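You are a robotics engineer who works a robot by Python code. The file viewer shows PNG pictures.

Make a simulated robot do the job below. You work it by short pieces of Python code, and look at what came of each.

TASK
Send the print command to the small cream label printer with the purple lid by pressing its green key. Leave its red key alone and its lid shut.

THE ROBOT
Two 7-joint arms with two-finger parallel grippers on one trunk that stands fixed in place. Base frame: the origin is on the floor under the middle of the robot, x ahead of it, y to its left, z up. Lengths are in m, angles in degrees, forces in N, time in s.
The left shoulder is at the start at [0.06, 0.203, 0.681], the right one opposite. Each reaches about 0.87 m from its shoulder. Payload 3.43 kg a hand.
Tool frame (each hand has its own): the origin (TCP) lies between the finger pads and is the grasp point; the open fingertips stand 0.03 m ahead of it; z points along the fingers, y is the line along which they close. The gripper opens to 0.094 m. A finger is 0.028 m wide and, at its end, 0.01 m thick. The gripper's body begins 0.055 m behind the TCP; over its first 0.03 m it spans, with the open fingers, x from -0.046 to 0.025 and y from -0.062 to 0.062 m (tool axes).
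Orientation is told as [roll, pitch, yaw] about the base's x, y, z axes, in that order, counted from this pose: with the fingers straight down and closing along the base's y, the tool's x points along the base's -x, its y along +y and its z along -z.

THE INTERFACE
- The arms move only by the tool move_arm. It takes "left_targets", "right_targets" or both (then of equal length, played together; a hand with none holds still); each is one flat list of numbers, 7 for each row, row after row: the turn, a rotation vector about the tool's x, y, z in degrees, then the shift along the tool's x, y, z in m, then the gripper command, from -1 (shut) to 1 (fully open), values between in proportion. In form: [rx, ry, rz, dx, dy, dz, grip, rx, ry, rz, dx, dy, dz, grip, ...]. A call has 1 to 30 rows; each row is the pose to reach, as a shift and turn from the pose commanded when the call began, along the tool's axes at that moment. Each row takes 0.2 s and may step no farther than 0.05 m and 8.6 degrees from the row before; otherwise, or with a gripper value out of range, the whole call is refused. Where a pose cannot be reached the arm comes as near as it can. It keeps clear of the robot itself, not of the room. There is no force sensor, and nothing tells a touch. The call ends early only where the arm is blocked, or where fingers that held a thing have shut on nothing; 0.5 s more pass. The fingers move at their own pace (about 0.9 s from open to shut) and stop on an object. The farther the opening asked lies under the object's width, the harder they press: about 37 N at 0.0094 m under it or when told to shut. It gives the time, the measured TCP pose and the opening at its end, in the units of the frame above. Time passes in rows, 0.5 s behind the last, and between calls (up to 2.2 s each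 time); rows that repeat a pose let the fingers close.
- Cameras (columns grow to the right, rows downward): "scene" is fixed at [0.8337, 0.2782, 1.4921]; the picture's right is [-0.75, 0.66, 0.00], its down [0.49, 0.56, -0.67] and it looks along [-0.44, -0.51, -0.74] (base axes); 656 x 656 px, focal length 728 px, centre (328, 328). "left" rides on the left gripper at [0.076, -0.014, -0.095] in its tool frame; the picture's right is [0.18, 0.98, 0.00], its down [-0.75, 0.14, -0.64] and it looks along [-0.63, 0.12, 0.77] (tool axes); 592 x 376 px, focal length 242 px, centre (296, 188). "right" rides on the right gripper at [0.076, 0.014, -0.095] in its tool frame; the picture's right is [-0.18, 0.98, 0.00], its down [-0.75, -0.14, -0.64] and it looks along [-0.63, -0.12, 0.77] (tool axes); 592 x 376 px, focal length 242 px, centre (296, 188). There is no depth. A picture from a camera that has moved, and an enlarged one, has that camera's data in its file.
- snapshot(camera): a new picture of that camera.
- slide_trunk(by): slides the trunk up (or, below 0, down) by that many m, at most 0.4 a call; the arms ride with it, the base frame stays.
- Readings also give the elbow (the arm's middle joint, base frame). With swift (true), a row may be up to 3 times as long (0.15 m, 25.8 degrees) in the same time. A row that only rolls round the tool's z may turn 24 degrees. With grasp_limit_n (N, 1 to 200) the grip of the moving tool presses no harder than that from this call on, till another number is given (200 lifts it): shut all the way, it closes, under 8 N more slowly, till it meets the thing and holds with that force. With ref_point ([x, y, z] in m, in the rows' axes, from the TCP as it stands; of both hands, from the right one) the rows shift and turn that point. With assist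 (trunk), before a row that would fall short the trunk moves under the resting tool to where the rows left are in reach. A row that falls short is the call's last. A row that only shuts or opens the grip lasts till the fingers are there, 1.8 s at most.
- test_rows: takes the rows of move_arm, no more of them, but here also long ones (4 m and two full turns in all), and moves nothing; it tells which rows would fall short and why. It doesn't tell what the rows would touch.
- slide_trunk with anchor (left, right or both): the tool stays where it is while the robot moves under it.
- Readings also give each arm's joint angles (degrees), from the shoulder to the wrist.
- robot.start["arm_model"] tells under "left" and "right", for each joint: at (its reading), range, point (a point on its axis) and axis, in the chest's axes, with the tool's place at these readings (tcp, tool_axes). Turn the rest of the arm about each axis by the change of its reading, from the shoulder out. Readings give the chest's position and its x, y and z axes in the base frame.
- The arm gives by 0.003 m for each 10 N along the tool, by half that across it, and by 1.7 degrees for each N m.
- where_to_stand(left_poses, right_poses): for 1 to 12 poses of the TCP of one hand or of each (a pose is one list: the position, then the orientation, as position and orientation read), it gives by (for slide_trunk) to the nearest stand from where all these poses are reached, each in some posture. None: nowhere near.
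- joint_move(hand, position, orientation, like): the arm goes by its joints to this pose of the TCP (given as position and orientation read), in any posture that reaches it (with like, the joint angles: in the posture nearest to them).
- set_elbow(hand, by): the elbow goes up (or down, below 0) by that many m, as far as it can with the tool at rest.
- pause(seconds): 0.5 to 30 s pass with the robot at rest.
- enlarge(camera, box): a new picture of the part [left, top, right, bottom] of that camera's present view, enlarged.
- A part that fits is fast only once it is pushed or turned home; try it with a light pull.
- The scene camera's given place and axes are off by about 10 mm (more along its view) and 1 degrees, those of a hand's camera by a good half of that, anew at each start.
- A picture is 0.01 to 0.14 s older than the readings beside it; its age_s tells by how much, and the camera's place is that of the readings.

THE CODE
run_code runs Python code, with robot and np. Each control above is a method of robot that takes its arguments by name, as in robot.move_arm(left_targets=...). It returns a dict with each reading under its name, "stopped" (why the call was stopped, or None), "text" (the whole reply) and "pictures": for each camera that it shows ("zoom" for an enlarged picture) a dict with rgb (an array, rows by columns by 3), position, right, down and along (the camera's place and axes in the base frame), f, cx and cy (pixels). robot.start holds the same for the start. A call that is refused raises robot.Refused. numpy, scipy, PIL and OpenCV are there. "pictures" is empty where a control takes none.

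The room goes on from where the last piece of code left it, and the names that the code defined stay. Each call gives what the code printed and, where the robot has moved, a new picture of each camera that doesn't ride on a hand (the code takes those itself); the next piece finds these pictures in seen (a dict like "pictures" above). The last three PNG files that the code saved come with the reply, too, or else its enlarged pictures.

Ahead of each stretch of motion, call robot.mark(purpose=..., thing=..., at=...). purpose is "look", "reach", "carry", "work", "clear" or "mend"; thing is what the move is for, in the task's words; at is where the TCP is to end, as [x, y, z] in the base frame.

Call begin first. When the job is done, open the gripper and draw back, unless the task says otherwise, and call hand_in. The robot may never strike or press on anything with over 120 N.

Request:
begin()

```text
The code runs in /workdir/runs/start0.
clock: 0.0
left_position: [0.3026, 0.0727, 0.981]
left_orientation: [0.0, 0.0, 0.0]
left_width: 0.094
left_joint angles: [-69.6, 7.4, -22.2, 72.3, -11.9, 115.2, 43.4]
left_elbow: [0.1036, 0.2503, 1.0199]
right_position: [0.3111, -0.2206, 0.9813]
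right_orientation: [-0.1, 0.0, 0.0]
right_width: 0.0938
right_joint angles: [57.7, -18.9, 62.1, 75.9, -3.7, 114.2, 1.4]
right_elbow: [0.0391, -0.2252, 1.024]
trunk travel left (down, up): [-0.236, 0.014]
chest position: [0.0011, -0.0001, 0.6806]
chest axes: [[1.0, -0.0002, -0.0012], [0.0002, 1.0, 0.0002], [0.0012, -0.0002, 1.0]]
at 0 s; pictures: scene
```

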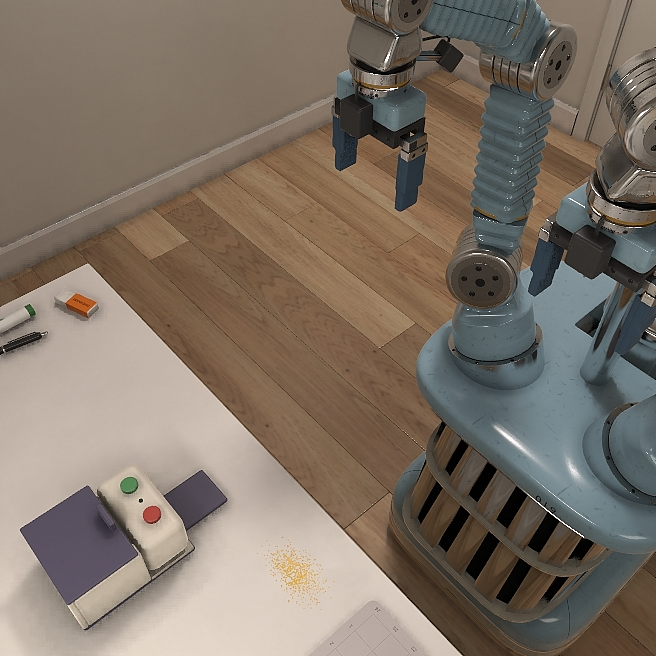

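```python
from PIL import Image
print(robot.start.keys())
print(robot.start['arm_model'])
z=robot.enlarge(camera='scene',box=[10,430,240,660-4])
print(z['text'])
Z=z['pictures']['zoom']
Image.fromarray(Z['rgb']).save('z.png')
L=robot.snapshot(camera='left')['pictures']['left']
R=robot.snapshot(camera='right')['pictures']['right']
Image.fromarray(L['rgb']).save('l.png');Image.fromarray(R['rgb']).save('r.png')
for p in (Z,L,R): print({k:v for k,v in p.items() if k!='rgb'})
```

```text
dict_keys(['stopped', 'text', 'clock', 'left_position', 'left_orientation', 'left_width', 'left_joint angles', 'left_elbow', 'right_position', 'right_orientation', 'right_width', 'right_joint angles', 'right_elbow', 'trunk travel left (down, up)', 'chest position', 'chest axes', 'pictures', 'arm_model'])
{'left': {'at': [-69.55, 7.37, -22.24, 72.29, -11.91, 115.18, 43.38], 'range': [[-129.0, 129.0], [-84.0, 118.0], [-147.0, 147.0], [2.0, 147.0], [-164.0, 164.0], [-115.0, 115.0], [-172.0, 172.0]], 'point': [[0.0594, 0.1474, -0.151], [0.0592, 0.203, 0.0011], [0.0637, 0.2264, 0.1013], [0.0988, 0.2545, 0.3401], [0.1594, 0.2075, 0.4158], [0.3008, 0.0738, 0.5081], [0.301, 0.0737, 0.4381]], 'axis': [[-0.0011, 0.3431, 0.9393], [0.9372, 0.3281, -0.1187], [-0.0436, -0.2274, -0.9728], [0.7364, 0.6507, -0.1851], [-0.6564, 0.621, -0.4284], [0.6868, 0.7269, 0.0014], [-0.0033, 0.0012, 1.0]], 'slides': [False, False, False, False, False, False, False], 'tcp': [0.3014, 0.0735, 0.3031], 'tool_axes': [[-1.0, -0.0001, -0.0033], [-0.0001, 1.0, -0.0012], [0.0033, -0.0012, -1.0]]}, 'right': {'at': [57.73, -18.86, 62.13, 75.9, -3.75, 114.16, 1.43], 'range': [[-129.0, 129.0], [-84.0, 118.0], [-147.0, 147.0], [2.0, 147.0], [-164.0, 164.0], [-115.0, 115.0], [-172.0, 172.0]], 'point': [[0.0594, -0.1472, -0.1509], [0.0592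, -0.2027, 0.0012], [0.0413, -0.2096, 0.1023], [0.0354, -0.2244, 0.3448], [0.1129, -0.2248, 0.4197], [0.3093, -0.2199, 0.5082], [0.3094, -0.2199, 0.4382]], 'axis': [[0.0011, 0.3427, -0.9395], [0.8453, 0.5016, 0.184], [-0.1738, -0.0675, 0.9825], [-0.0515, 0.9969, 0.0593], [0.9115, 0.0227, 0.4108], [-0.0248, 0.9997, -0.0002], [0.0016, -0.0002, -1.0]], 'slides': [False, False, False, False, False, False, False], 'tcp': [0.3096, -0.22, 0.3032], 'tool_axes': [[-1.0, 0.0002, -0.0016], [0.0002, 1.0, -0.0002], [0.0016, -0.0002, -1.0]]}}
2.85 times; it has an f, cx and cy of its own
{'position': array([0.8337, 0.2782, 1.4921]), 'right': array([-0.7524,  0.6587,  0.    ]), 'down': array([ 0.4878,  0.5572, -0.672 ]), 'along': array([-0.4427, -0.5056, -0.7405]), 'f': 2077.1, 'cx': 907.0, 'cy': -279.5, 'age_s': 0.031}
{'position': array([0.2279, 0.0585, 1.0758]), 'right': array([-1.830e-01,  9.831e-01, -8.000e-04]), 'down': array([0.7536, 0.1407, 0.6421]), 'along': array([ 0.6314,  0.1169, -0.7666]), 'f': 242.2, 'cx': 296.0, 'cy': 188.0, 'age_s': 0.032}
{'position': array([ 0.2355, -0.2051,  1.0763]), 'right': array([0.1856, 0.9826, 0.0017]), 'down': array([ 0.7534, -0.1435,  0.6418]), 'along': array([ 0.6309, -0.1178, -0.7669]), 'f': 242.2, 'cx': 296.0, 'cy': 188.0, 'age_s': 0.021}
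at 0 s; pictures: z.png, l.png, r.png
```

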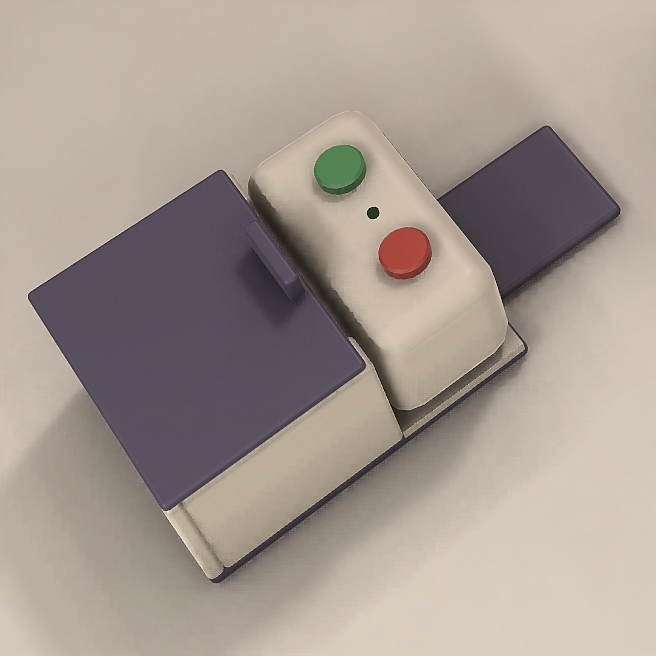

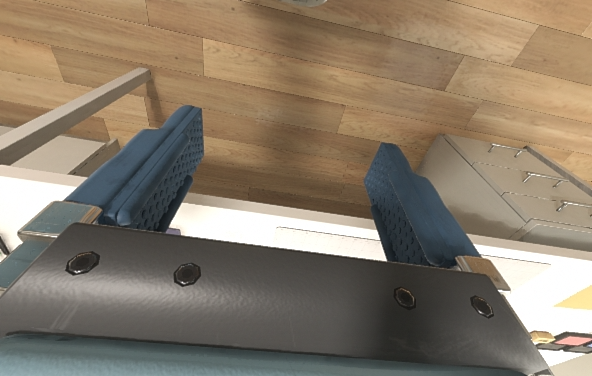

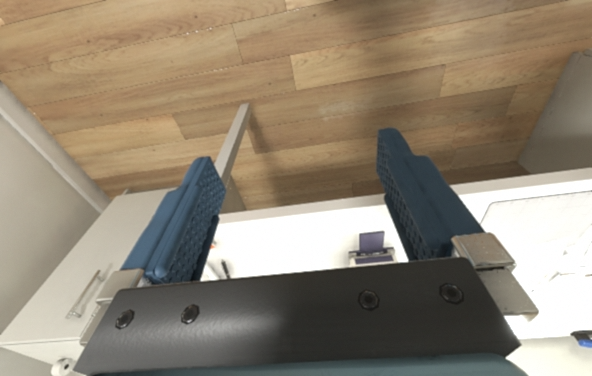

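```python
Z2=robot.enlarge(camera='right',box=[330,210,420,280])['pictures']['zoom']
Image.fromarray(Z2['rgb']).save('z2.png')
Z3=robot.enlarge(camera='scene',box=[90,450,200,560])['pictures']['zoom']
Image.fromarray(Z3['rgb']).save('z3.png')
S=robot.start['pictures']['scene']
for p in (Z2,Z3): print({k:(v if k!='rgb' else v.shape) for k,v in p.items()})
```

```text
{'position': array([ 0.2355, -0.2051,  1.0763]), 'right': array([0.1856, 0.9826, 0.0017]), 'down': array([ 0.7534, -0.1435,  0.6418]), 'along': array([ 0.6309, -0.1178, -0.7669]), 'f': 1300.8, 'cx': -128.3, 'cy': -118.2, 'age_s': 0.021, 'rgb': (376, 592, 3)}
{'position': array([0.8337, 0.2782, 1.4921]), 'right': array([-0.7524,  0.6587,  0.    ]), 'down': array([ 0.4878,  0.5572, -0.672 ]), 'along': array([-0.4427, -0.5056, -0.7405]), 'f': 4343.0, 'cx': 1419.3, 'cy': -727.6, 'age_s': 0.031, 'rgb': (656, 656, 3)}
at 0 s; pictures: z2.png, z3.png
```

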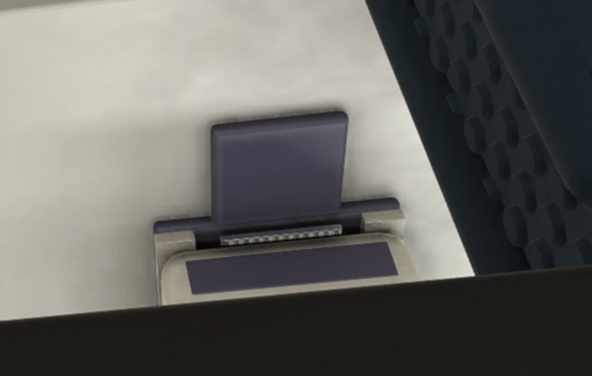

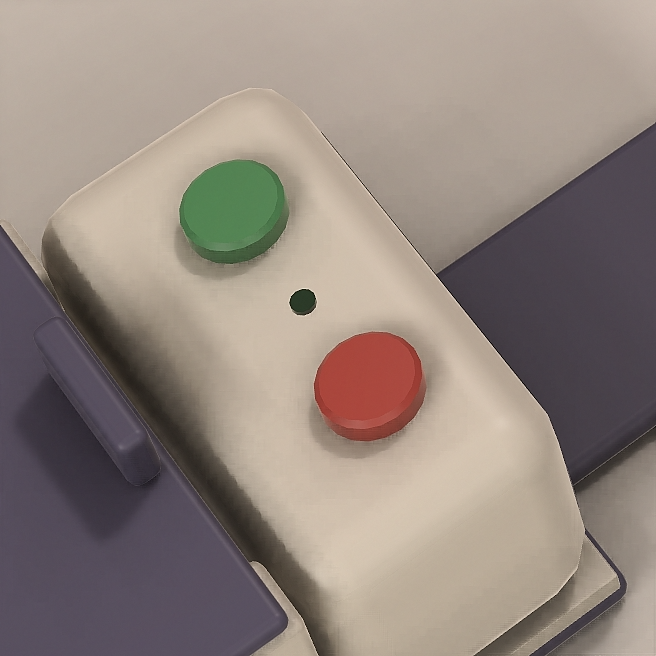

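```python
def ray(p,u,v):
    d=p['along']+p['right']*(u-p['cx'])/p['f']+p['down']*(v-p['cy'])/p['f']
    return np.array(p['position']),d/np.linalg.norm(d)
def tri(*rs):
    A=np.zeros((3,3));b=np.zeros(3)
    for o,d in rs:
        M=np.eye(3)-np.outer(d,d);A+=M;b+=M@o
    x=np.linalg.solve(A,b)
    return x,[round(float(np.linalg.norm(np.cross(x-o,d))),4) for o,d in rs]
def atz(r,z):
    o,d=r;return o+d*(z-o[2])/d[2]
def proj(p,x):
    d=np.array(x)-p['position'];zz=d@p['along']
    return np.array([p['cx']+p['f']*(d@p['right'])/zz,p['cy']+p['f']*(d@p['down'])/zz])
print(tri(ray(Z,548,125),ray(Z2,211,126)))
print(tri(ray(Z,622,210),ray(Z2,348,113)))
print(tri(ray(Z,528,348),ray(Z2,400,200)))
for z in (.68,.70,.72,.74,.76,.78,.80):
    print(z, atz(ray(Z3,233,205),z), atz(ray(Z3,368,380),z))
for z in (.68,.70,.72,.74):
    print([atz(ray(Z,*uv),z).round(4) for uv in [(548,125),(622,210),(528,348),(216,582)]])
```

```text
(array([ 0.64826054, -0.15166589,  0.75357377]), [0.003, 0.003])
(array([ 0.64848281, -0.10031578,  0.75468908]), [0.0027, 0.0027])
(array([ 0.70898948, -0.076859  ,  0.75415784]), [0.0028, 0.0028])
0.68 [ 0.71214983 -0.24117727  0.68      ] [ 0.7124354  -0.18752419  0.68      ]
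0.7 [ 0.7151433  -0.22838631  0.7       ] [ 0.71542185 -0.17605457  0.7       ]
0.72 [ 0.71813678 -0.21559534  0.72      ] [ 0.71840829 -0.16458494  0.72      ]
0.74 [ 0.72113026 -0.20280437  0.74      ] [ 0.72139474 -0.15311531  0.74      ]
0.76 [ 0.72412374 -0.1900134   0.76      ] [ 0.72438118 -0.14164569  0.76      ]
0.78 [ 0.72711722 -0.17722243  0.78      ] [ 0.72736763 -0.13017606  0.78      ]
0.8 [ 0.73011069 -0.16443146  0.8       ] [ 0.73035407 -0.11870643  0.8       ]
[array([ 0.6308, -0.198 ,  0.68  ]), array([ 0.6309, -0.1416,  0.68  ]), array([ 0.6977, -0.1155,  0.68  ]), array([ 0.8416, -0.1151,  0.68  ])]
[array([ 0.6358, -0.1863,  0.7   ]), array([ 0.6359, -0.1313,  0.7   ]), array([ 0.701 , -0.1058,  0.7   ]), array([ 0.8414, -0.1054,  0.7   ])]
[array([ 0.6408, -0.1745,  0.72  ]), array([ 0.6409, -0.1209,  0.72  ]), array([ 0.7044, -0.0961,  0.72  ]), array([ 0.8412, -0.0957,  0.72  ])]
[array([ 0.6458, -0.1628,  0.74  ]), array([ 0.6459, -0.1106,  0.74  ]), array([ 0.7077, -0.0865,  0.74  ]), array([ 0.841 , -0.0861,  0.74  ])]
at 0 s; pictures: none, as the robot has not moved
```

```python
from scipy.spatial.transform import Rotation as Ro, Slerp
R0=np.diag([-1.,1,-1])
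def Rm(o): return Ro.from_euler('xyz',o,degrees=True).as_matrix()@R0
cur_p=np.array(robot.start['right_position']);cur_R=Rm(robot.start['right_orientation'])
def rows(ps,Rs,gs):
    out=[]
    for p,R_,g in zip(ps,Rs,gs):
        out+=list(Ro.from_matrix(cur_R.T@R_).as_rotvec(degrees=True))+list(cur_R.T@(p-cur_p))+[g]
    return [float(x) for x in out]
key=np.array([0.733,-0.151,0.821])
for t in (25,30,35,40):
    Rt=Rm([0,-t,0]); tcp=key-Rt@np.array([0.010,0,0.03])
    pre=tcp+[0,0,0.04]
    print(t,tcp,robot.where_to_stand(right_poses=[list(pre)+[0,-t,0],list(tcp)+[0,-t,0]])['text'])
    print(robot.test_rows(right_targets=rows([pre,tcp-[0,0,.006]],[Rt,Rt],[-1,-1]))['text'])
Z4=robot.enlarge(camera='scene',box=[320,100,440,220])['pictures']['zoom']
Image.fromarray(Z4['rgb']).save('z4.png')
for sy in (-1,1):
  for sx in (-1,1):
    for w in (.047,.057):
        X=cur_p+cur_R@np.array([sx*.014,sy*w,.03])
        print(sx,sy,w,proj(Z4,X).round(),proj(R,X).round())
Z5=robot.enlarge(camera='right',box=[130,100,470,300])['pictures']['zoom']
Image.fromarray(Z5['rgb']).save('z5.png')
for z in (.82,.83,.84): print([atz(ray(Z,*uv),z).round(4) for uv in [(252,225),(295,284),(222,170),(366,366)]])
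```

```text
25 [ 0.72938453 -0.151       0.85241542] by: None
right hand would fall short: row 1, 2 (row 1: the arm is stretched; short by 0.093 m and 6.0 degrees; no clear posture reaches the last pose from here; it does with the tool turned by [19.0, -21.0, 9.0] degrees about the base axes; with assist the robot looks for a place from which the rows are in reach)
30 [ 0.72666025 -0.151       0.85198076] by: None
right hand would fall short: row 1 (row 1: the arm is stretched; short by 0.054 m and 3.0 degrees; another posture of the arm reaches the last pose; with assist the robot looks for a place from which the rows are in reach)
35 [ 0.72398423 -0.151       0.85131033] by: None
right hand would fall short: row 1 (row 1: the arm is stretched; short by 0.005 m and 0.0 degrees; another posture of the arm reaches the last pose; with assist the robot looks for a place from which the rows are in reach)
40 [ 0.72137682 -0.151       0.85040921] by: None
every row is in reach
-1 -1 0.047 [146. 412.] [228. 182.]
-1 -1 0.057 [116. 392.] [213. 185.]
1 -1 0.047 [236. 364.] [210. 146.]
1 -1 0.057 [207. 345.] [194. 149.]
-1 1 0.047 [440. 611.] [373. 160.]
-1 1 0.057 [473. 633.] [390. 157.]
1 1 0.047 [531. 557.] [374. 117.]
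1 1 0.057 [564. 579.] [393. 114.]
[array([ 0.769 , -0.1516,  0.82  ]), array([ 0.7691, -0.1213,  0.82  ]), array([ 0.7662, -0.1787,  0.82  ]), array([ 0.7663, -0.0786,  0.82  ])]
[array([ 0.77  , -0.1453,  0.83  ]), array([ 0.7701, -0.1154,  0.83  ]), array([ 0.7672, -0.1719,  0.83  ]), array([ 0.7673, -0.0733,  0.83  ])]
[array([ 0.771 , -0.1389,  0.84  ]), array([ 0.771 , -0.1094,  0.84  ]), array([ 0.7682, -0.1651,  0.84  ]), array([ 0.7684, -0.068 ,  0.84  ])]
at 0 s; pictures: scene, z4.png, z5.png
```

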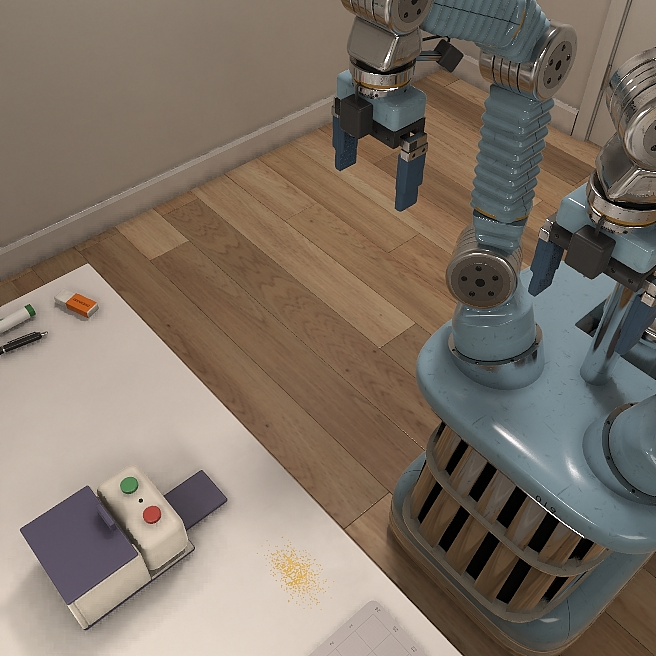

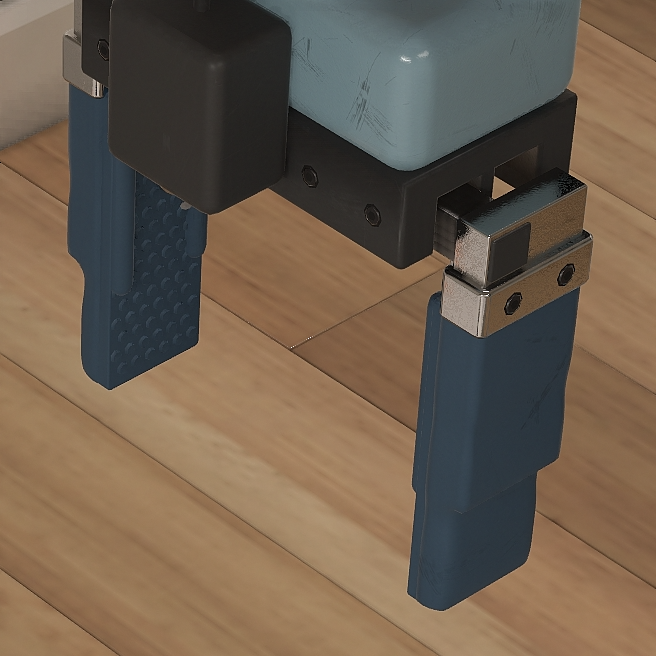

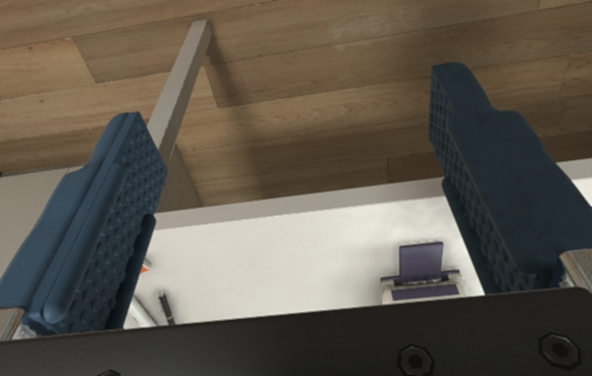

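```python
def zoom(cam,box,name):
    p=robot.enlarge(camera=cam,box=box)['pictures']['zoom']
    Image.fromarray(p['rgb']).save(name); print(name,p['f'],p['cx'],p['cy'],p['rgb'].shape)
    return p
A1=zoom('right',[170,140,264,200],'a1.png')
A2=zoom('right',[340,120,434,180],'a2.png')
A3=zoom('scene',[516,230,656,370],'a3.png')
```

```text
a1.png 1517.6 791.1 300.8 (376, 592, 3)
a2.png 1517.6 -274.3 426.1 (376, 592, 3)
a3.png 3412.4 -880.9 459.2 (656, 656, 3)
at 0 s; pictures: a1.png, a2.png, a3.png
```

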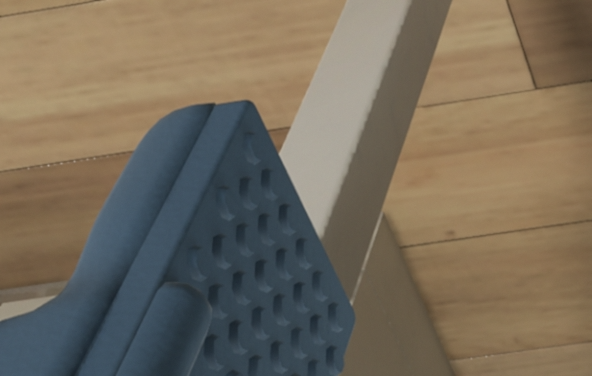

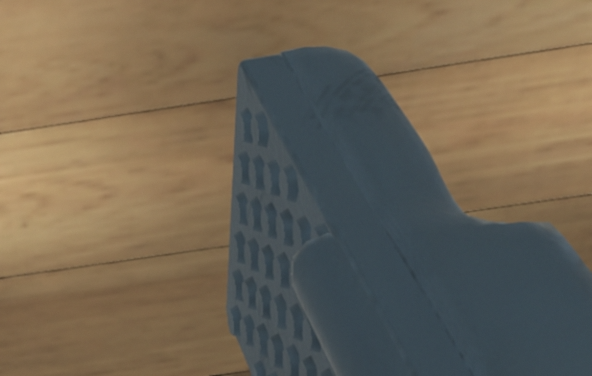

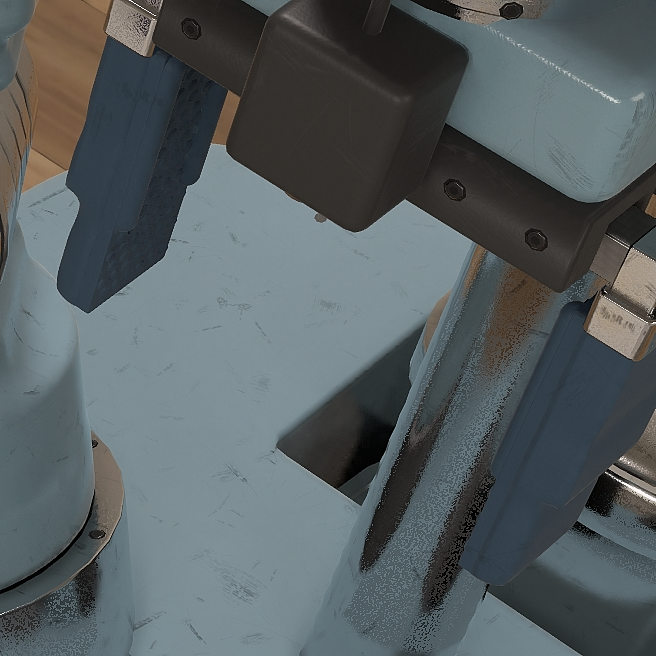

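```python
def path(p1,R1,n,g0,g1):
    s=np.arange(1,n+1)/n; s=s*s*(3-2*s)
    sl=Slerp([0,1],Ro.from_matrix([cur_R,R1]))
    return rows([cur_p+(p1-cur_p)*k for k in s],[sl(k).as_matrix() for k in s],[g0+(g1-g0)*min(1,k*1.3) for k in s])
P0,RR0=cur_p.copy(),cur_R.copy()
Rt=Rm([0,-40,0]); pre=np.array([0.700,-0.152,0.900])
rw=path(pre,Rt,14,1,-1)
t=robot.test_rows(right_targets=rw)['text'];print(t)
if 'every row is in reach' in t:
    robot.mark(purpose='reach',thing='green key of the label printer',at=list(map(float,pre)))
    r1=robot.move_arm(right_targets=rw);print(r1['text'])
    cur_p,cur_R=pre,Rt
    H1=robot.snapshot(camera='right')['pictures']['right'];Image.fromarray(H1['rgb']).save('h1.png')
    B1=zoom('scene',[70,400,200,530],'b1.png')
```

```text
right hand would fall short: row 12, 13, 14 (row 12: joint 1 at its end (1 is at the shoulder); short by 0.009 m and 1.0 degrees; another posture of the arm reaches the last pose; with assist the robot looks for a place from which the rows are in reach)
at 0 s; pictures: scene
```

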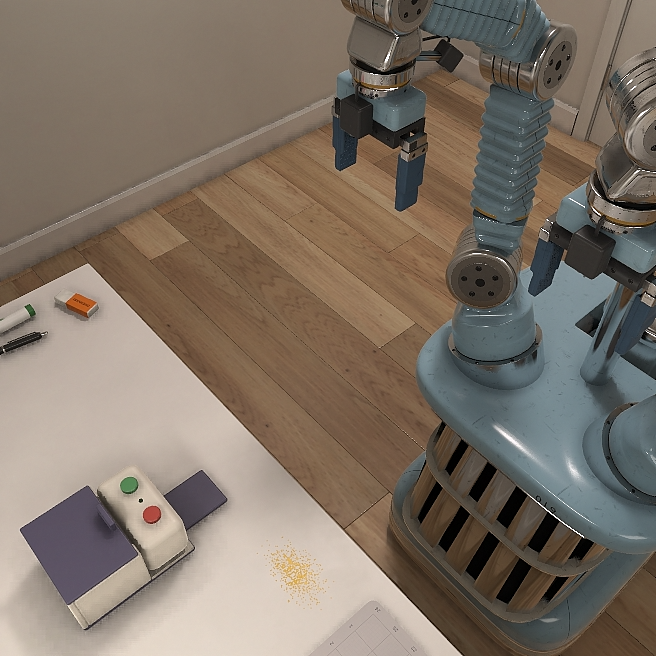

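```python
for tl in (40,45,50):
  for yaw in (0,10,20):
    Rt=Rm([0,-tl,yaw]); tcp=key-Rt@np.array([0.012,0,0.03])
    pre=tcp+[-0.015,0,0.045]
    rw=path(pre,Rt,14,1,-1)+rows([tcp+[0.005,0,.02],tcp+[0.005,0,-.015]],[Rt,Rt],[-1,-1])
    print(tl,yaw,robot.test_rows(right_targets=rw)['text'][:220])
```

```text
40 0 right hand would fall short: row 12, 13, 14, 15, 16 (row 12: joint 1 at its end (1 is at the shoulder); short by 0.021 m and 2.0 degrees; another posture of the arm reaches the last pose; with assist the robot looks for 
40 10 right hand would fall short: row 11, 12, 13, 14, 15, 16 (row 11: joint 1 at its end (1 is at the shoulder); short by 0.007 m and 1.0 degrees; another posture of the arm reaches the last pose; with assist the robot looks 
40 20 right hand would fall short: row 11, 12, 13, 14, 15, 16 (row 11: joint 1 at its end (1 is at the shoulder); short by 0.026 m and 3.0 degrees; another posture of the arm reaches the last pose; with assist the robot looks 
45 0 right hand would fall short: row 15, 16 (row 15: joint 1 at its end (1 is at the shoulder); short by 0.03 m and 0.0 degrees; another posture of the arm reaches the last pose; with assist the robot looks for a place from 
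45 10 right hand would fall short: row 13, 14, 15, 16 (row 13: joint 1 at its end (1 is at the shoulder); short by 0.012 m and 1.0 degrees; another posture of the arm reaches the last pose; with assist the robot looks for a pl
45 20 right hand would fall short: row 12, 13, 14, 15, 16 (row 12: joint 1 at its end (1 is at the shoulder); short by 0.021 m and 2.0 degrees; another posture of the arm reaches the last pose; with assist the robot looks for 
50 0 every row is in reach
50 10 every row is in reach
50 20 right hand would fall short: row 13, 14, 15, 16 (row 13: joint 1 at its end (1 is at the shoulder); short by 0.007 m and 1.0 degrees; another posture of the arm reaches the last pose; with assist the robot looks for a pl
at 0 s; pictures: scene
```

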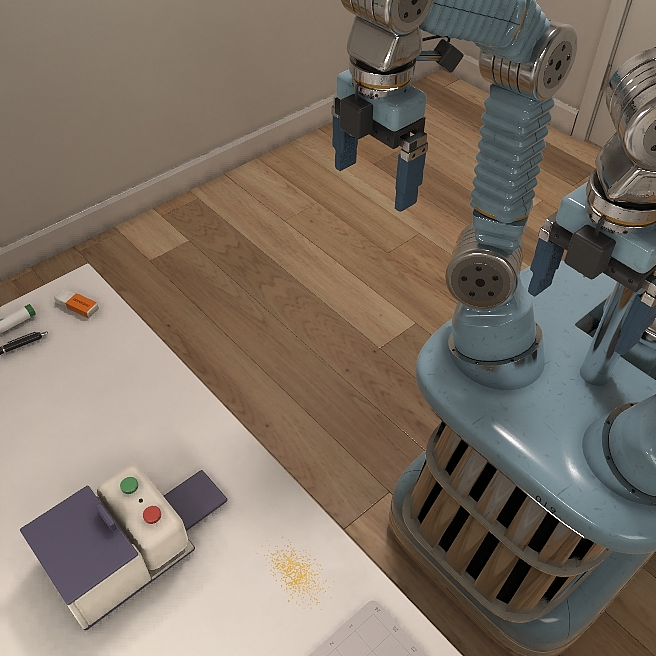

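```python
for tl,yaw in ((45,-10),(50,0),(50,-10),(53,0),(55,0)):
  for ex in (0.012,0.022):
    Rt=Rm([0,-tl,yaw]); tcp=key-Rt@np.array([0.012,0,0.03])
    pre=tcp+[-0.015,0,0.045]
    rw=path(pre,Rt,14,1,-1)+rows([tcp+[ex,0,.02],tcp+[ex,0,-.015]],[Rt,Rt],[-1,-1])
    print(tl,yaw,ex,robot.test_rows(right_targets=rw)['text'][:150])
```

```text
45 -10 0.012 right hand would fall short: row 15, 16 (row 15: joint 1 at its end (1 is at the shoulder); short by 0.031 m and 0.0 degrees; another posture of the a
45 -10 0.022 right hand would fall short: row 15, 16 (row 15: joint 1 at its end (1 is at the shoulder); short by 0.04 m and 0.0 degrees; another posture of the ar
50 0 0.012 every row is in reach
50 0 0.022 right hand would fall short: row 15, 16 (row 15: joint 1 at its end (1 is at the shoulder); short by 0.016 m and 0.0 degrees; another posture of the a
50 -10 0.012 every row is in reach
50 -10 0.022 right hand would fall short: row 15 (row 15: joint 1 at its end (1 is at the shoulder); short by 0.009 m and 0.0 degrees; another posture of the arm r
53 0 0.012 every row is in reach
53 0 0.022 every row is in reach
55 0 0.012 every row is in reach
55 0 0.022 every row is in reach
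at 0 s; pictures: scene
```

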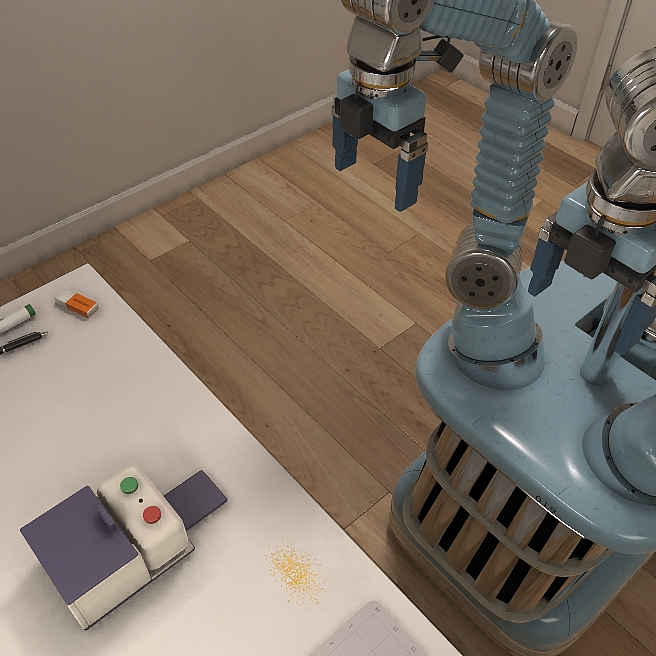

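```python
Rt=Rm([0,-50,0]); tcp=key-Rt@np.array([0.012,0,0.03]); pre=tcp+[-0.018,0,0.048]
rw=path(pre,Rt,14,1,-1)
t=robot.test_rows(right_targets=rw)['text'];print(t,pre)
if 'every row is in reach' in t:
    robot.mark(purpose='reach',thing='green key of the label printer',at=list(map(float,pre)))
    r1=robot.move_arm(right_targets=rw);print(r1['text'])
    cur_p,cur_R=pre,Rt
    H1=robot.snapshot(camera='right')['pictures']['right'];Image.fromarray(H1['rgb']).save('h1.png')
    B1=zoom('scene',[70,400,200,530],'b1.png')
```

```text
every row is in reach [ 0.69973212 -0.151       0.89747616]
clock: 4.1
left_position: [0.3028, 0.0731, 0.9813]
left_orientation: [-0.1, 0.0, 0.0]
left_width: 0.094
left_joint angles: [-69.6, 7.4, -22.2, 72.0, -11.9, 115.4, 43.4]
left_elbow: [0.1036, 0.2503, 1.0199]
right_position: [0.7003, -0.1501, 0.9001]
right_orientation: [0.3, -50.1, -0.3]
right_width: 0.0001
right_joint angles: [128.2, -38.9, 116.8, 64.0, 18.1, 44.0, -4.8]
right_elbow: [0.2257, -0.1406, 0.9755]
right joints allow a turn about the tool's z of: [200.0, -170.0]
trunk travel left (down, up): [-0.236, 0.014]
chest position: [0.0011, 0.0005, 0.6793]
chest axes: [[1.0, 0.0, -0.0021], [0.0, 1.0, -0.0001], [0.0021, 0.0001, 1.0]]
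b1.png 3674.9 1301.9 -363.3 (656, 656, 3)
at 4 s; pictures: scene, h1.png, b1.png
```

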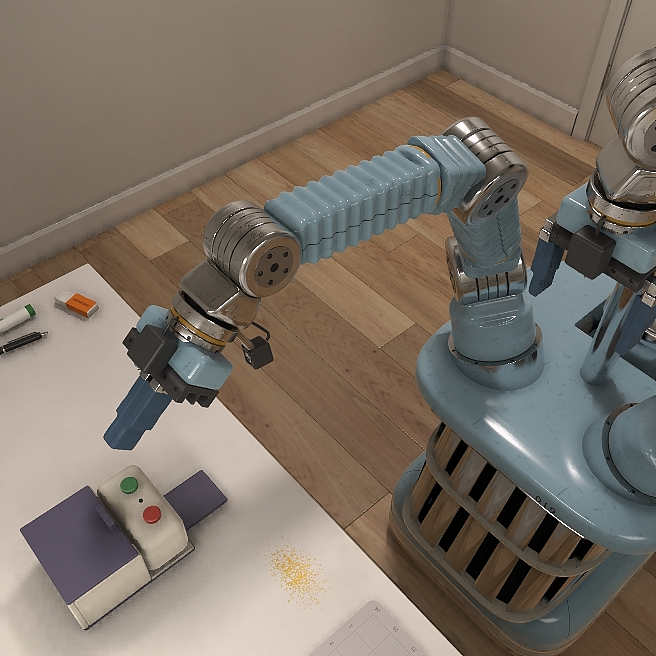

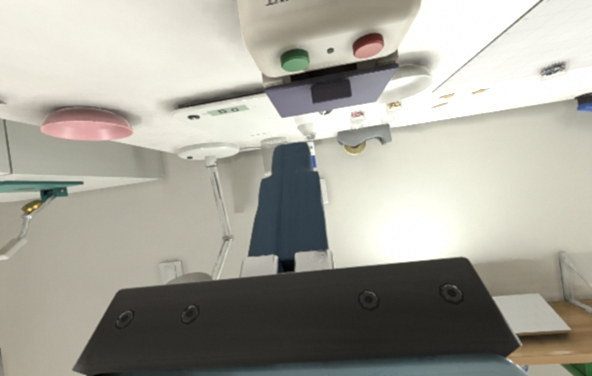

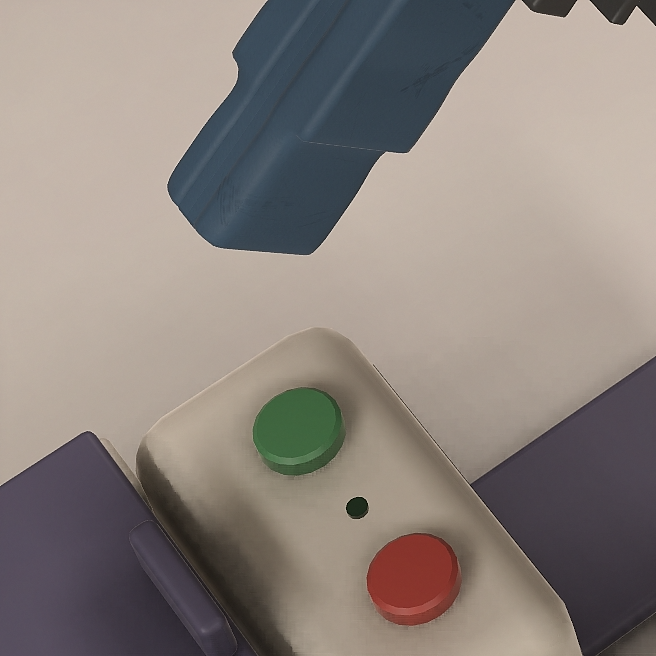

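```python
C1=zoom('right',[255,20,405,115],'c1.png')
C2=zoom('right',[245,125,339,185],'c2.png')
C3=zoom('right',[265,40,335,85],'c3.png')
print({k:v for k,v in C1.items() if k!='rgb'})
P1=np.array(r1['right_position']);RR1=Rm(r1['right_orientation'])
for sy in (-1,0,1):
  for sx in (-1,1):
        X=P1+RR1@np.array([sx*.014,sy*.01,.03])
        print(sx,sy,X.round(4),proj(B1,X).round(),proj(C2,X).round())
```

```text
c1.png 955.8 161.8 663.6 (376, 592, 3)
c2.png 1517.6 321.1 394.8 (376, 592, 3)
c3.png 2023.5 262.6 1236.6 (376, 592, 3)
{'position': array([ 0.5775, -0.1352,  0.9023]), 'right': array([0.1195, 0.9822, 0.1455]), 'down': array([-0.0087, -0.1455,  0.9893]), 'along': array([ 0.9928, -0.1195, -0.0088]), 'f': 955.8, 'cx': 161.8, 'cy': 663.6, 'age_s': 0.034}
-1 -1 [ 0.7323 -0.1601  0.8916] [204. 204.] [248. 314.]
1 -1 [ 0.7143 -0.16    0.8701] [308. 215.] [182.  73.]
-1 0 [ 0.7323 -0.1501  0.8916] [231. 237.] [343. 300.]
1 0 [ 0.7143 -0.15    0.8701] [334. 247.] [289.  55.]
-1 1 [ 0.7323 -0.1401  0.8916] [257. 271.] [440. 285.]
1 1 [ 0.7143 -0.14    0.8702] [361. 279.] [398.  36.]
at 4 s; pictures: c1.png, c2.png, c3.png
```

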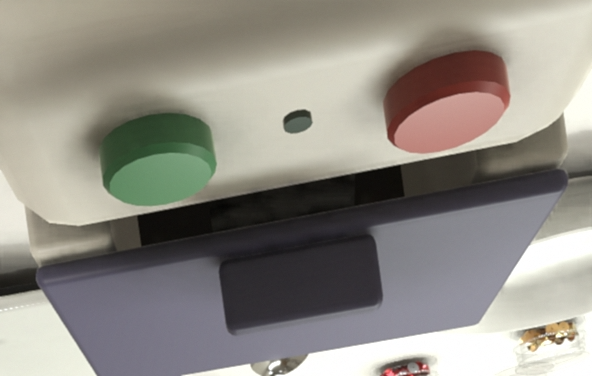

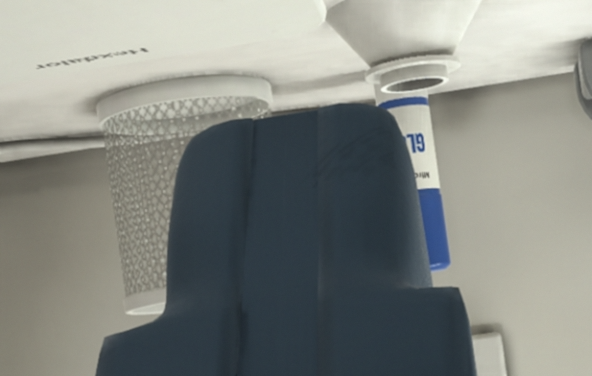

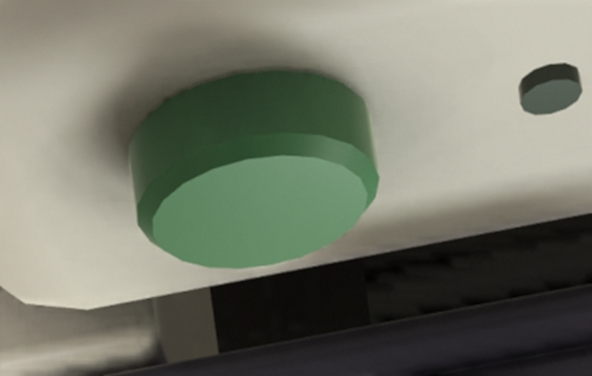

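```python
from scipy.optimize import least_squares
PL=np.array(robot.start['left_position']);RL=Rm(robot.start['left_orientation'])
def cam(p,x,TR=None):
    q=dict(p)
    if TR is None: dp=x[0:3];dR=Ro.from_rotvec(x[3:6]).as_matrix()
    else: dp=TR@x[6:9];dR=Ro.from_rotvec(TR@x[9:12]).as_matrix()
    q['position']=p['position']+dp
    for k in('right','down','along'):q[k]=dR@p[k]
    return q
fing=[(A1,RR0,P0,RR0,1,-.047,(250,100),6),(A1,RR0,P0,RR0,-1,-.047,(355,315),8),(A2,RR0,P0,RR0,1,.047,(240,62),6),(A2,RR0,P0,RR0,-1,.047,(227,318),10),
(C2,RR1,P1,RR1,1,0,(286,113),5),(Z4,None,P0,RR0,-1,-.047,(109,390),5),(Z4,None,P0,RR0,1,-.047,(198,343),5),(Z4,None,P0,RR0,-1,.047,(408,592),5),
(A3,None,PL,RL,-1,-.047,(88,313),5),(A3,None,PL,RL,1,-.047,(164,257),5),(A3,None,PL,RL,-1,.047,(461,565),6),(B1,None,P1,RR1,-1,0,(190,219),4)]
pts={'green':[(Z3,None,(232,202),2),(C3,RR1,(260,211),3)],'red':[(Z3,None,(368,377),2),(C1,RR1,(448,122),2)],'led':[(Z3,None,(303,301),2),(C3,RR1,(552,97),3)],
'lid1':[(Z,None,(222,171),3),(C1,RR1,(40,277),5)],'lid2':[(Z,None,(365,364),3),(C1,RR1,(566,183),5)],
't1':[(Z,None,(548,125),3),(Z2,RR0,(211,128),4)],'t2':[(Z,None,(621,209),3),(Z2,RR0,(348,115),4)],'b':[(Z,None,(528,348),3),(Z2,RR0,(400,202),5)]}
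names=list(pts)
def res(x):
    r=list(x[0:3]/.008)+list(x[3:6]/np.radians(.8))+list(x[6:9]/.004)+list(x[9:12]/np.radians(.5))+[(x[12]-.013)/.002,(x[13]-.03)/.001]
    for p,TR,P,RR,sx,y,uv,s in fing: r+=list((proj(cam(p,x,TR),P+RR@np.array([sx*x[12],y,x[13]]))-uv)/s)
    for i,n in enumerate(names):
        for p,TR,uv,s in pts[n]: r+=list((proj(cam(p,x,TR),x[14+3*i:17+3*i])-uv)/s)
    r.append((x[16]-x[19])/.0003)
    return np.array(r)
x0=np.r_[np.zeros(12),.013,.03,np.concatenate([tri(*[ray(p,*uv) for p,_,uv,_ in pts[n]])[0] for n in names])]
sol=least_squares(res,x0,x_scale=.01);x=sol.x;sd=np.sqrt(np.diag(np.linalg.inv(sol.jac.T@sol.jac)))
np.set_printoptions(suppress=True,precision=4)
print(sol.cost,x[:14]);print(sol.fun.round(1))
for i,n in enumerate(names):print(n,x0[14+3*i:17+3*i],x[14+3*i:17+3*i],sd[14+3*i:17+3*i])
print('tip',P1+RR1@np.array([x[12],0,x[13]]))
```

```text
9.533122598280697 [-0.0015 -0.0018 -0.0009  0.0108  0.0041 -0.0038  0.0024  0.0007  0.006
  0.0081  0.0022 -0.0057  0.0135  0.0293]
[-0.2 -0.2 -0.1  0.8  0.3 -0.3  0.6  0.2  1.5  0.9  0.2 -0.7  0.3 -0.7
 -0.5 -0.5 -0.1  0.4 -1.2 -1.5 -0.3 -0.6  1.6  1.6  0.5 -0.   0.2  0.1
 -0.5 -0.2  0.7  0.3  0.5  0.3 -1.2 -1.  -0.1  0.1  0.1  0.2 -0.1  0.1
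 -0.1 -0.1  0.1 -0.  -0.1 -0.1  0.1 -0.   0.1  0.1 -0.1  0.1 -0.1 -0.1
  0.1 -0.1 -0.  -0.   0.  -0.   0.   0.  -0.   0.   0.1  0.  -0.1  0.1
  0. ]
green [ 0.7331 -0.1453  0.8247] [ 0.728  -0.1426  0.8208] [0.001  0.0004 0.0008]
red [ 0.7325 -0.1002  0.8258] [ 0.7282 -0.0989  0.8208] [0.001  0.0005 0.0008]
led [ 0.733  -0.1226  0.8211] [ 0.7283 -0.1207  0.8168] [0.001  0.0004 0.0008]
lid1 [ 0.7665 -0.1735  0.8218] [ 0.7608 -0.17    0.818 ] [0.0014 0.001  0.0013]
lid2 [ 0.7651 -0.0729  0.8249] [ 0.7611 -0.0721  0.819 ] [0.0013 0.0009 0.0012]
t1 [ 0.6485 -0.1516  0.7542] [ 0.6426 -0.1491  0.7468] [0.0016 0.002  0.0035]
t2 [ 0.6487 -0.1005  0.7555] [ 0.6429 -0.0982  0.7476] [0.0016 0.0019 0.0036]
b [ 0.7092 -0.0768  0.7548] [ 0.7036 -0.0745  0.7465] [0.0015 0.0021 0.0042]
tip [ 0.7141 -0.15    0.8709]
at 4 s; pictures: none, as the robot has not moved
```

```python
key=x[14:17].copy(); tipT=np.array([.0135,0,.0295])
cur_p,cur_R=P1,RR1
touch=key-cur_R@tipT
above=touch+[0,0,0.008]
n=5;s=np.arange(1,n+1)/n;sz=s*s*(3-2*s);sxy=np.minimum(1,s*1.25);sxy=sxy*sxy*(3-2*sxy)
ps=[cur_p+(above-cur_p)*np.array([a,a,b]) for a,b in zip(sxy,sz)]
rw=rows(ps,[cur_R]*n,[-1]*n)
t=robot.test_rows(right_targets=rw+rows([touch-[0,0,.008]],[cur_R],[-1]))['text'];print(t,above)
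if 'every row is in reach' in t:
    robot.mark(purpose='reach',thing='green key of the label printer',at=list(map(float,above)))
    r2=robot.move_arm(right_targets=rw);print(r2['text'])
    P2=np.array(r2['right_position']);RR2=Rm(r2['right_orientation'])
    D1=zoom('right',[240,90,400,190],'d1.png')
    D2=zoom('scene',[90,440,200,550],'d2.png')
    print('tip',P2+RR2@tipT,'key px',proj(cam(D1,x,RR2),key),'red',proj(cam(D1,x,RR2),x[17:20]))
```

```text
every row is in reach [ 0.714  -0.1427  0.8581]
clock: 5.4
left_position: [0.3027, 0.0732, 0.9813]
left_orientation: [-0.1, 0.0, 0.0]
left_width: 0.094
left_joint angles: [-69.6, 7.4, -22.2, 72.0, -11.9, 115.4, 43.4]
left_elbow: [0.1036, 0.2503, 1.0199]
right_position: [0.712, -0.1424, 0.8582]
right_orientation: [0.3, -50.1, -0.3]
right_width: 0.0001
right_joint angles: [129.1, -41.1, 118.3, 68.6, 20.1, 37.6, -5.9]
right_elbow: [0.2371, -0.1328, 0.9686]
right joints allow a turn about the tool's z of: [200.0, -160.0]
trunk travel left (down, up): [-0.236, 0.014]
chest position: [0.0011, 0.0005, 0.6793]
chest axes: [[1.0, 0.0, -0.0021], [0.0, 1.0, -0.0002], [0.0021, 0.0002, 1.0]]
d1.png 896.0 207.2 365.6 (376, 592, 3)
d2.png 4343.0 1419.3 -667.9 (656, 656, 3)
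tip [ 0.726  -0.1423  0.8289] key px [185.3197 149.7652] red [480.3846 100.7053]
at 5 s; pictures: scene, d1.png, d2.png
```

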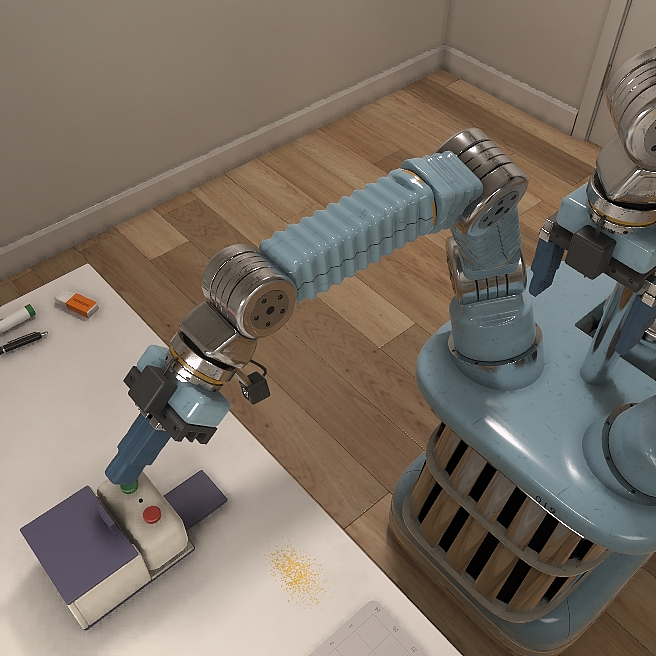

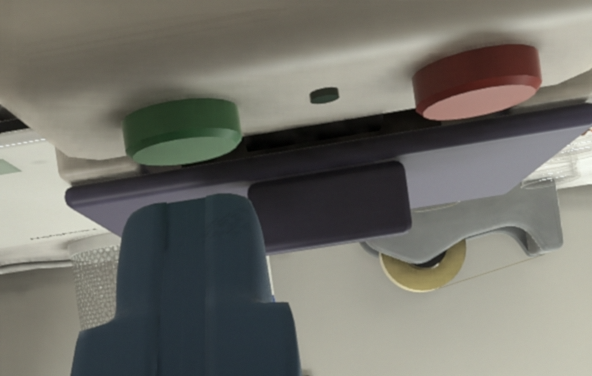

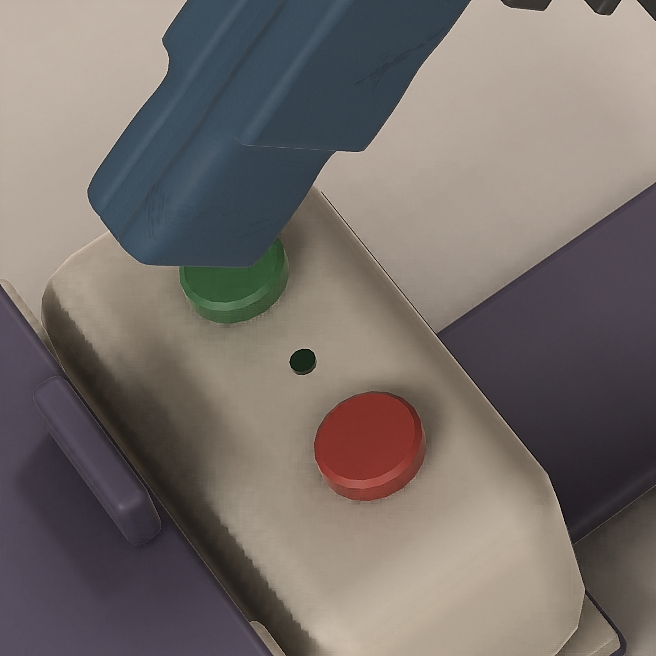

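```python
cur_p,cur_R=P2,RR2
ps=[cur_p+np.array([0.001,0,-d]) for d in (.005,.009,.012,.0135)]
rw=rows(ps,[cur_R]*4,[-1]*4)
t=robot.test_rows(right_targets=rw)['text'];print(t)
if 'every row is in reach' in t:
    robot.mark(purpose='work',thing='green key of the label printer',at=list(map(float,ps[-1])))
    r3=robot.move_arm(right_targets=rw);print(r3['text'])
    P3=np.array(r3['right_position']);RR3=Rm(r3['right_orientation'])
    E1=zoom('right',[240,90,400,190],'e1.png')
    E2=zoom('scene',[90,430,240,580],'e2.png')
    print('tip',P3+RR3@tipT)
```

```text
every row is in reach
clock: 6.4
left_position: [0.3039, 0.074, 0.9825]
left_orientation: [-0.1, 0.0, 0.0]
left_width: 0.094
left_joint angles: [-69.6, 7.3, -22.2, 72.3, -11.9, 115.3, 43.4]
left_elbow: [0.1036, 0.2503, 1.0199]
right_position: [0.7142, -0.1436, 0.8487]
right_orientation: [0.3, -50.6, -0.3]
right_width: 0.0001
right_joint angles: [128.0, -42.7, 115.1, 70.7, 25.7, 35.8, -9.8]
right_elbow: [0.2376, -0.1227, 0.9664]
right joints allow a turn about the tool's z of: [200.0, -160.0]
trunk travel left (down, up): [-0.236, 0.014]
chest position: [0.0015, -0.0003, 0.6807]
chest axes: [[1.0, 0.0, -0.0014], [0.0, 1.0, -0.0004], [0.0014, 0.0004, 1.0]]
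e1.png 896.0 207.2 365.6 (376, 592, 3)
e2.png 3184.9 1040.9 -446.1 (656, 656, 3)
tip [ 0.7284 -0.1435  0.8195]
at 6 s; pictures: scene, e1.png, e2.png
```

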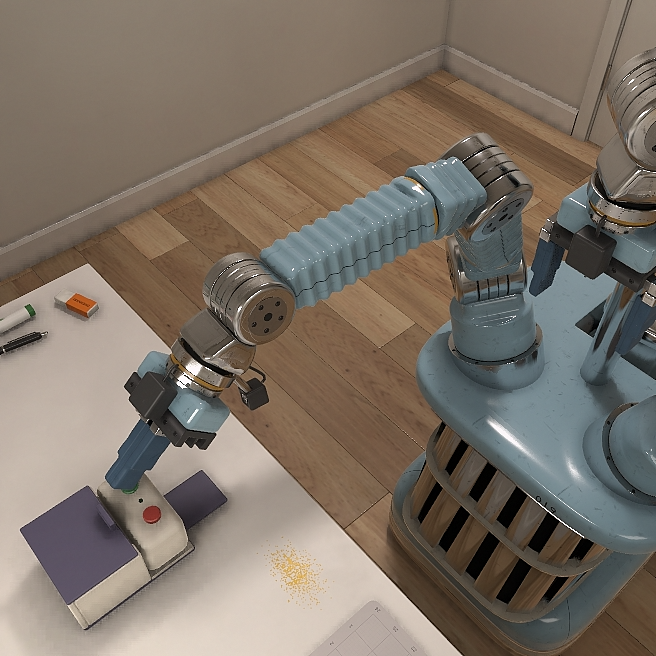

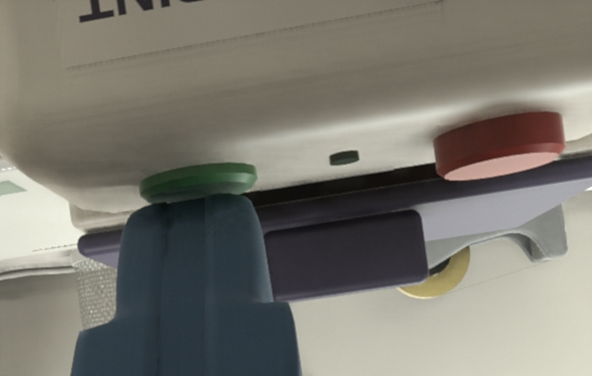

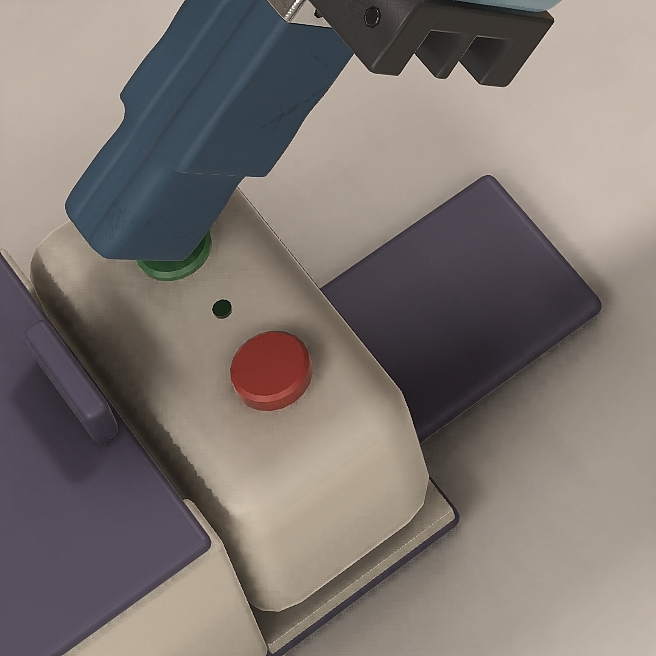

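```python
s_=robot.snapshot(camera='right');print(s_['text'])
Image.fromarray(s_['pictures']['right']['rgb']).save('f0.png')
F1=zoom('right',[240,90,400,190],'f1.png')
F2=zoom('scene',[90,430,240,580],'f2.png')
print(F1['position'],E1['position'],D1['position'])
```

```text
taken
f1.png 896.0 207.2 365.6 (376, 592, 3)
f2.png 3184.9 1040.9 -446.1 (656, 656, 3)
[ 0.5922 -0.129   0.8498] [ 0.5922 -0.129   0.8498] [ 0.5906 -0.1277  0.8604]
at 6 s; pictures: f0.png, f1.png, f2.png
```

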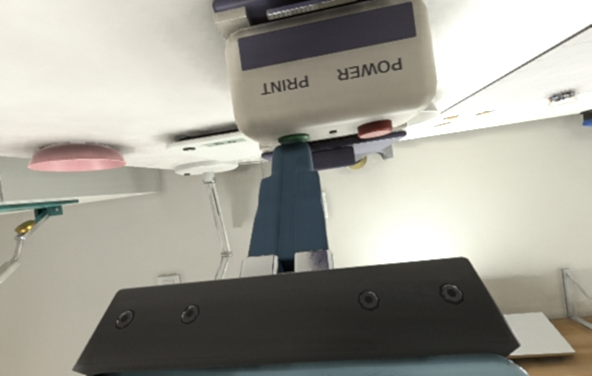

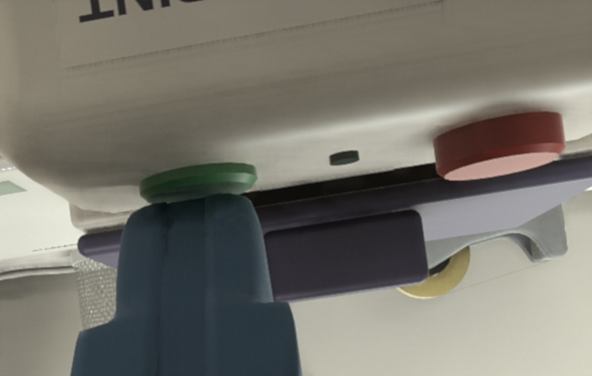

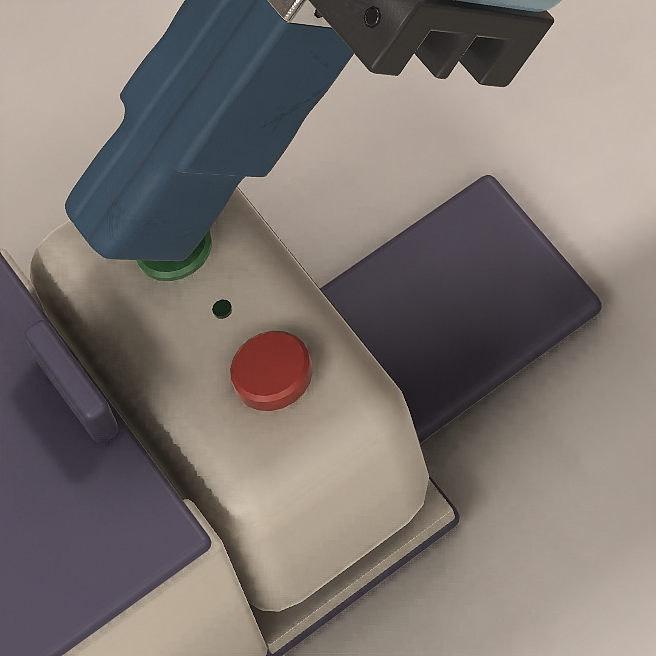

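```python
G1=zoom('right',[265,120,335,165],'g1.png')
G2=zoom('scene',[90,450,200,560],'g2.png')
print(proj(cam(E1,x,RR3),x[17:20]),proj(cam(E1,x,RR3),x[20:23]))
def gmask(p):
    a=p['rgb'].astype(int);return (a[...,1]>a[...,0]+15)&(a[...,1]>a[...,2]+15)
for p in (Z3,G2):
    print([ (v,tuple(int(c) for c in p['rgb'][v,225])) for v in range(236,270,2)])
print(proj(cam(Z3,x),key),proj(cam(Z3,x),key-[0,0,.003]))
Image.fromarray(np.hstack([Z3['rgb'][150:290,160:310],G2['rgb'][150:290,160:310]])).resize((1200,560),Image.LANCZOS).save('g3.png')
```

```text
g1.png 2023.5 262.6 568.2 (376, 592, 3)
g2.png 4343.0 1419.3 -727.6 (656, 656, 3)
[499.734  160.9962] [343.3589 157.7867]
[(236, (84, 131, 83)), (238, (83, 132, 83)), (240, (85, 132, 84)), (242, (85, 129, 84)), (244, (102, 135, 99)), (246, (103, 136, 100)), (248, (103, 135, 98)), (250, (114, 146, 109)), (252, (69, 98, 63)), (254, (71, 98, 65)), (256, (67, 94, 62)), (258, (66, 91, 60)), (260, (63, 86, 56)), (262, (60, 77, 50)), (264, (135, 133, 113)), (266, (137, 129, 111)), (268, (134, 127, 110))]
[(236, (69, 84, 75)), (238, (35, 59, 37)), (240, (36, 61, 37)), (242, (36, 61, 38)), (244, (37, 64, 39)), (246, (41, 68, 43)), (248, (42, 69, 44)), (250, (35, 62, 37)), (252, (103, 128, 101)), (254, (96, 122, 93)), (256, (95, 120, 92)), (258, (98, 123, 94)), (260, (54, 77, 49)), (262, (62, 83, 55)), (264, (126, 127, 109)), (266, (125, 117, 104)), (268, (123, 115, 102))]
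[232.2929 202.3555] [235.624  211.1271]
at 6 s; pictures: g1.png, g2.png, g3.png
```

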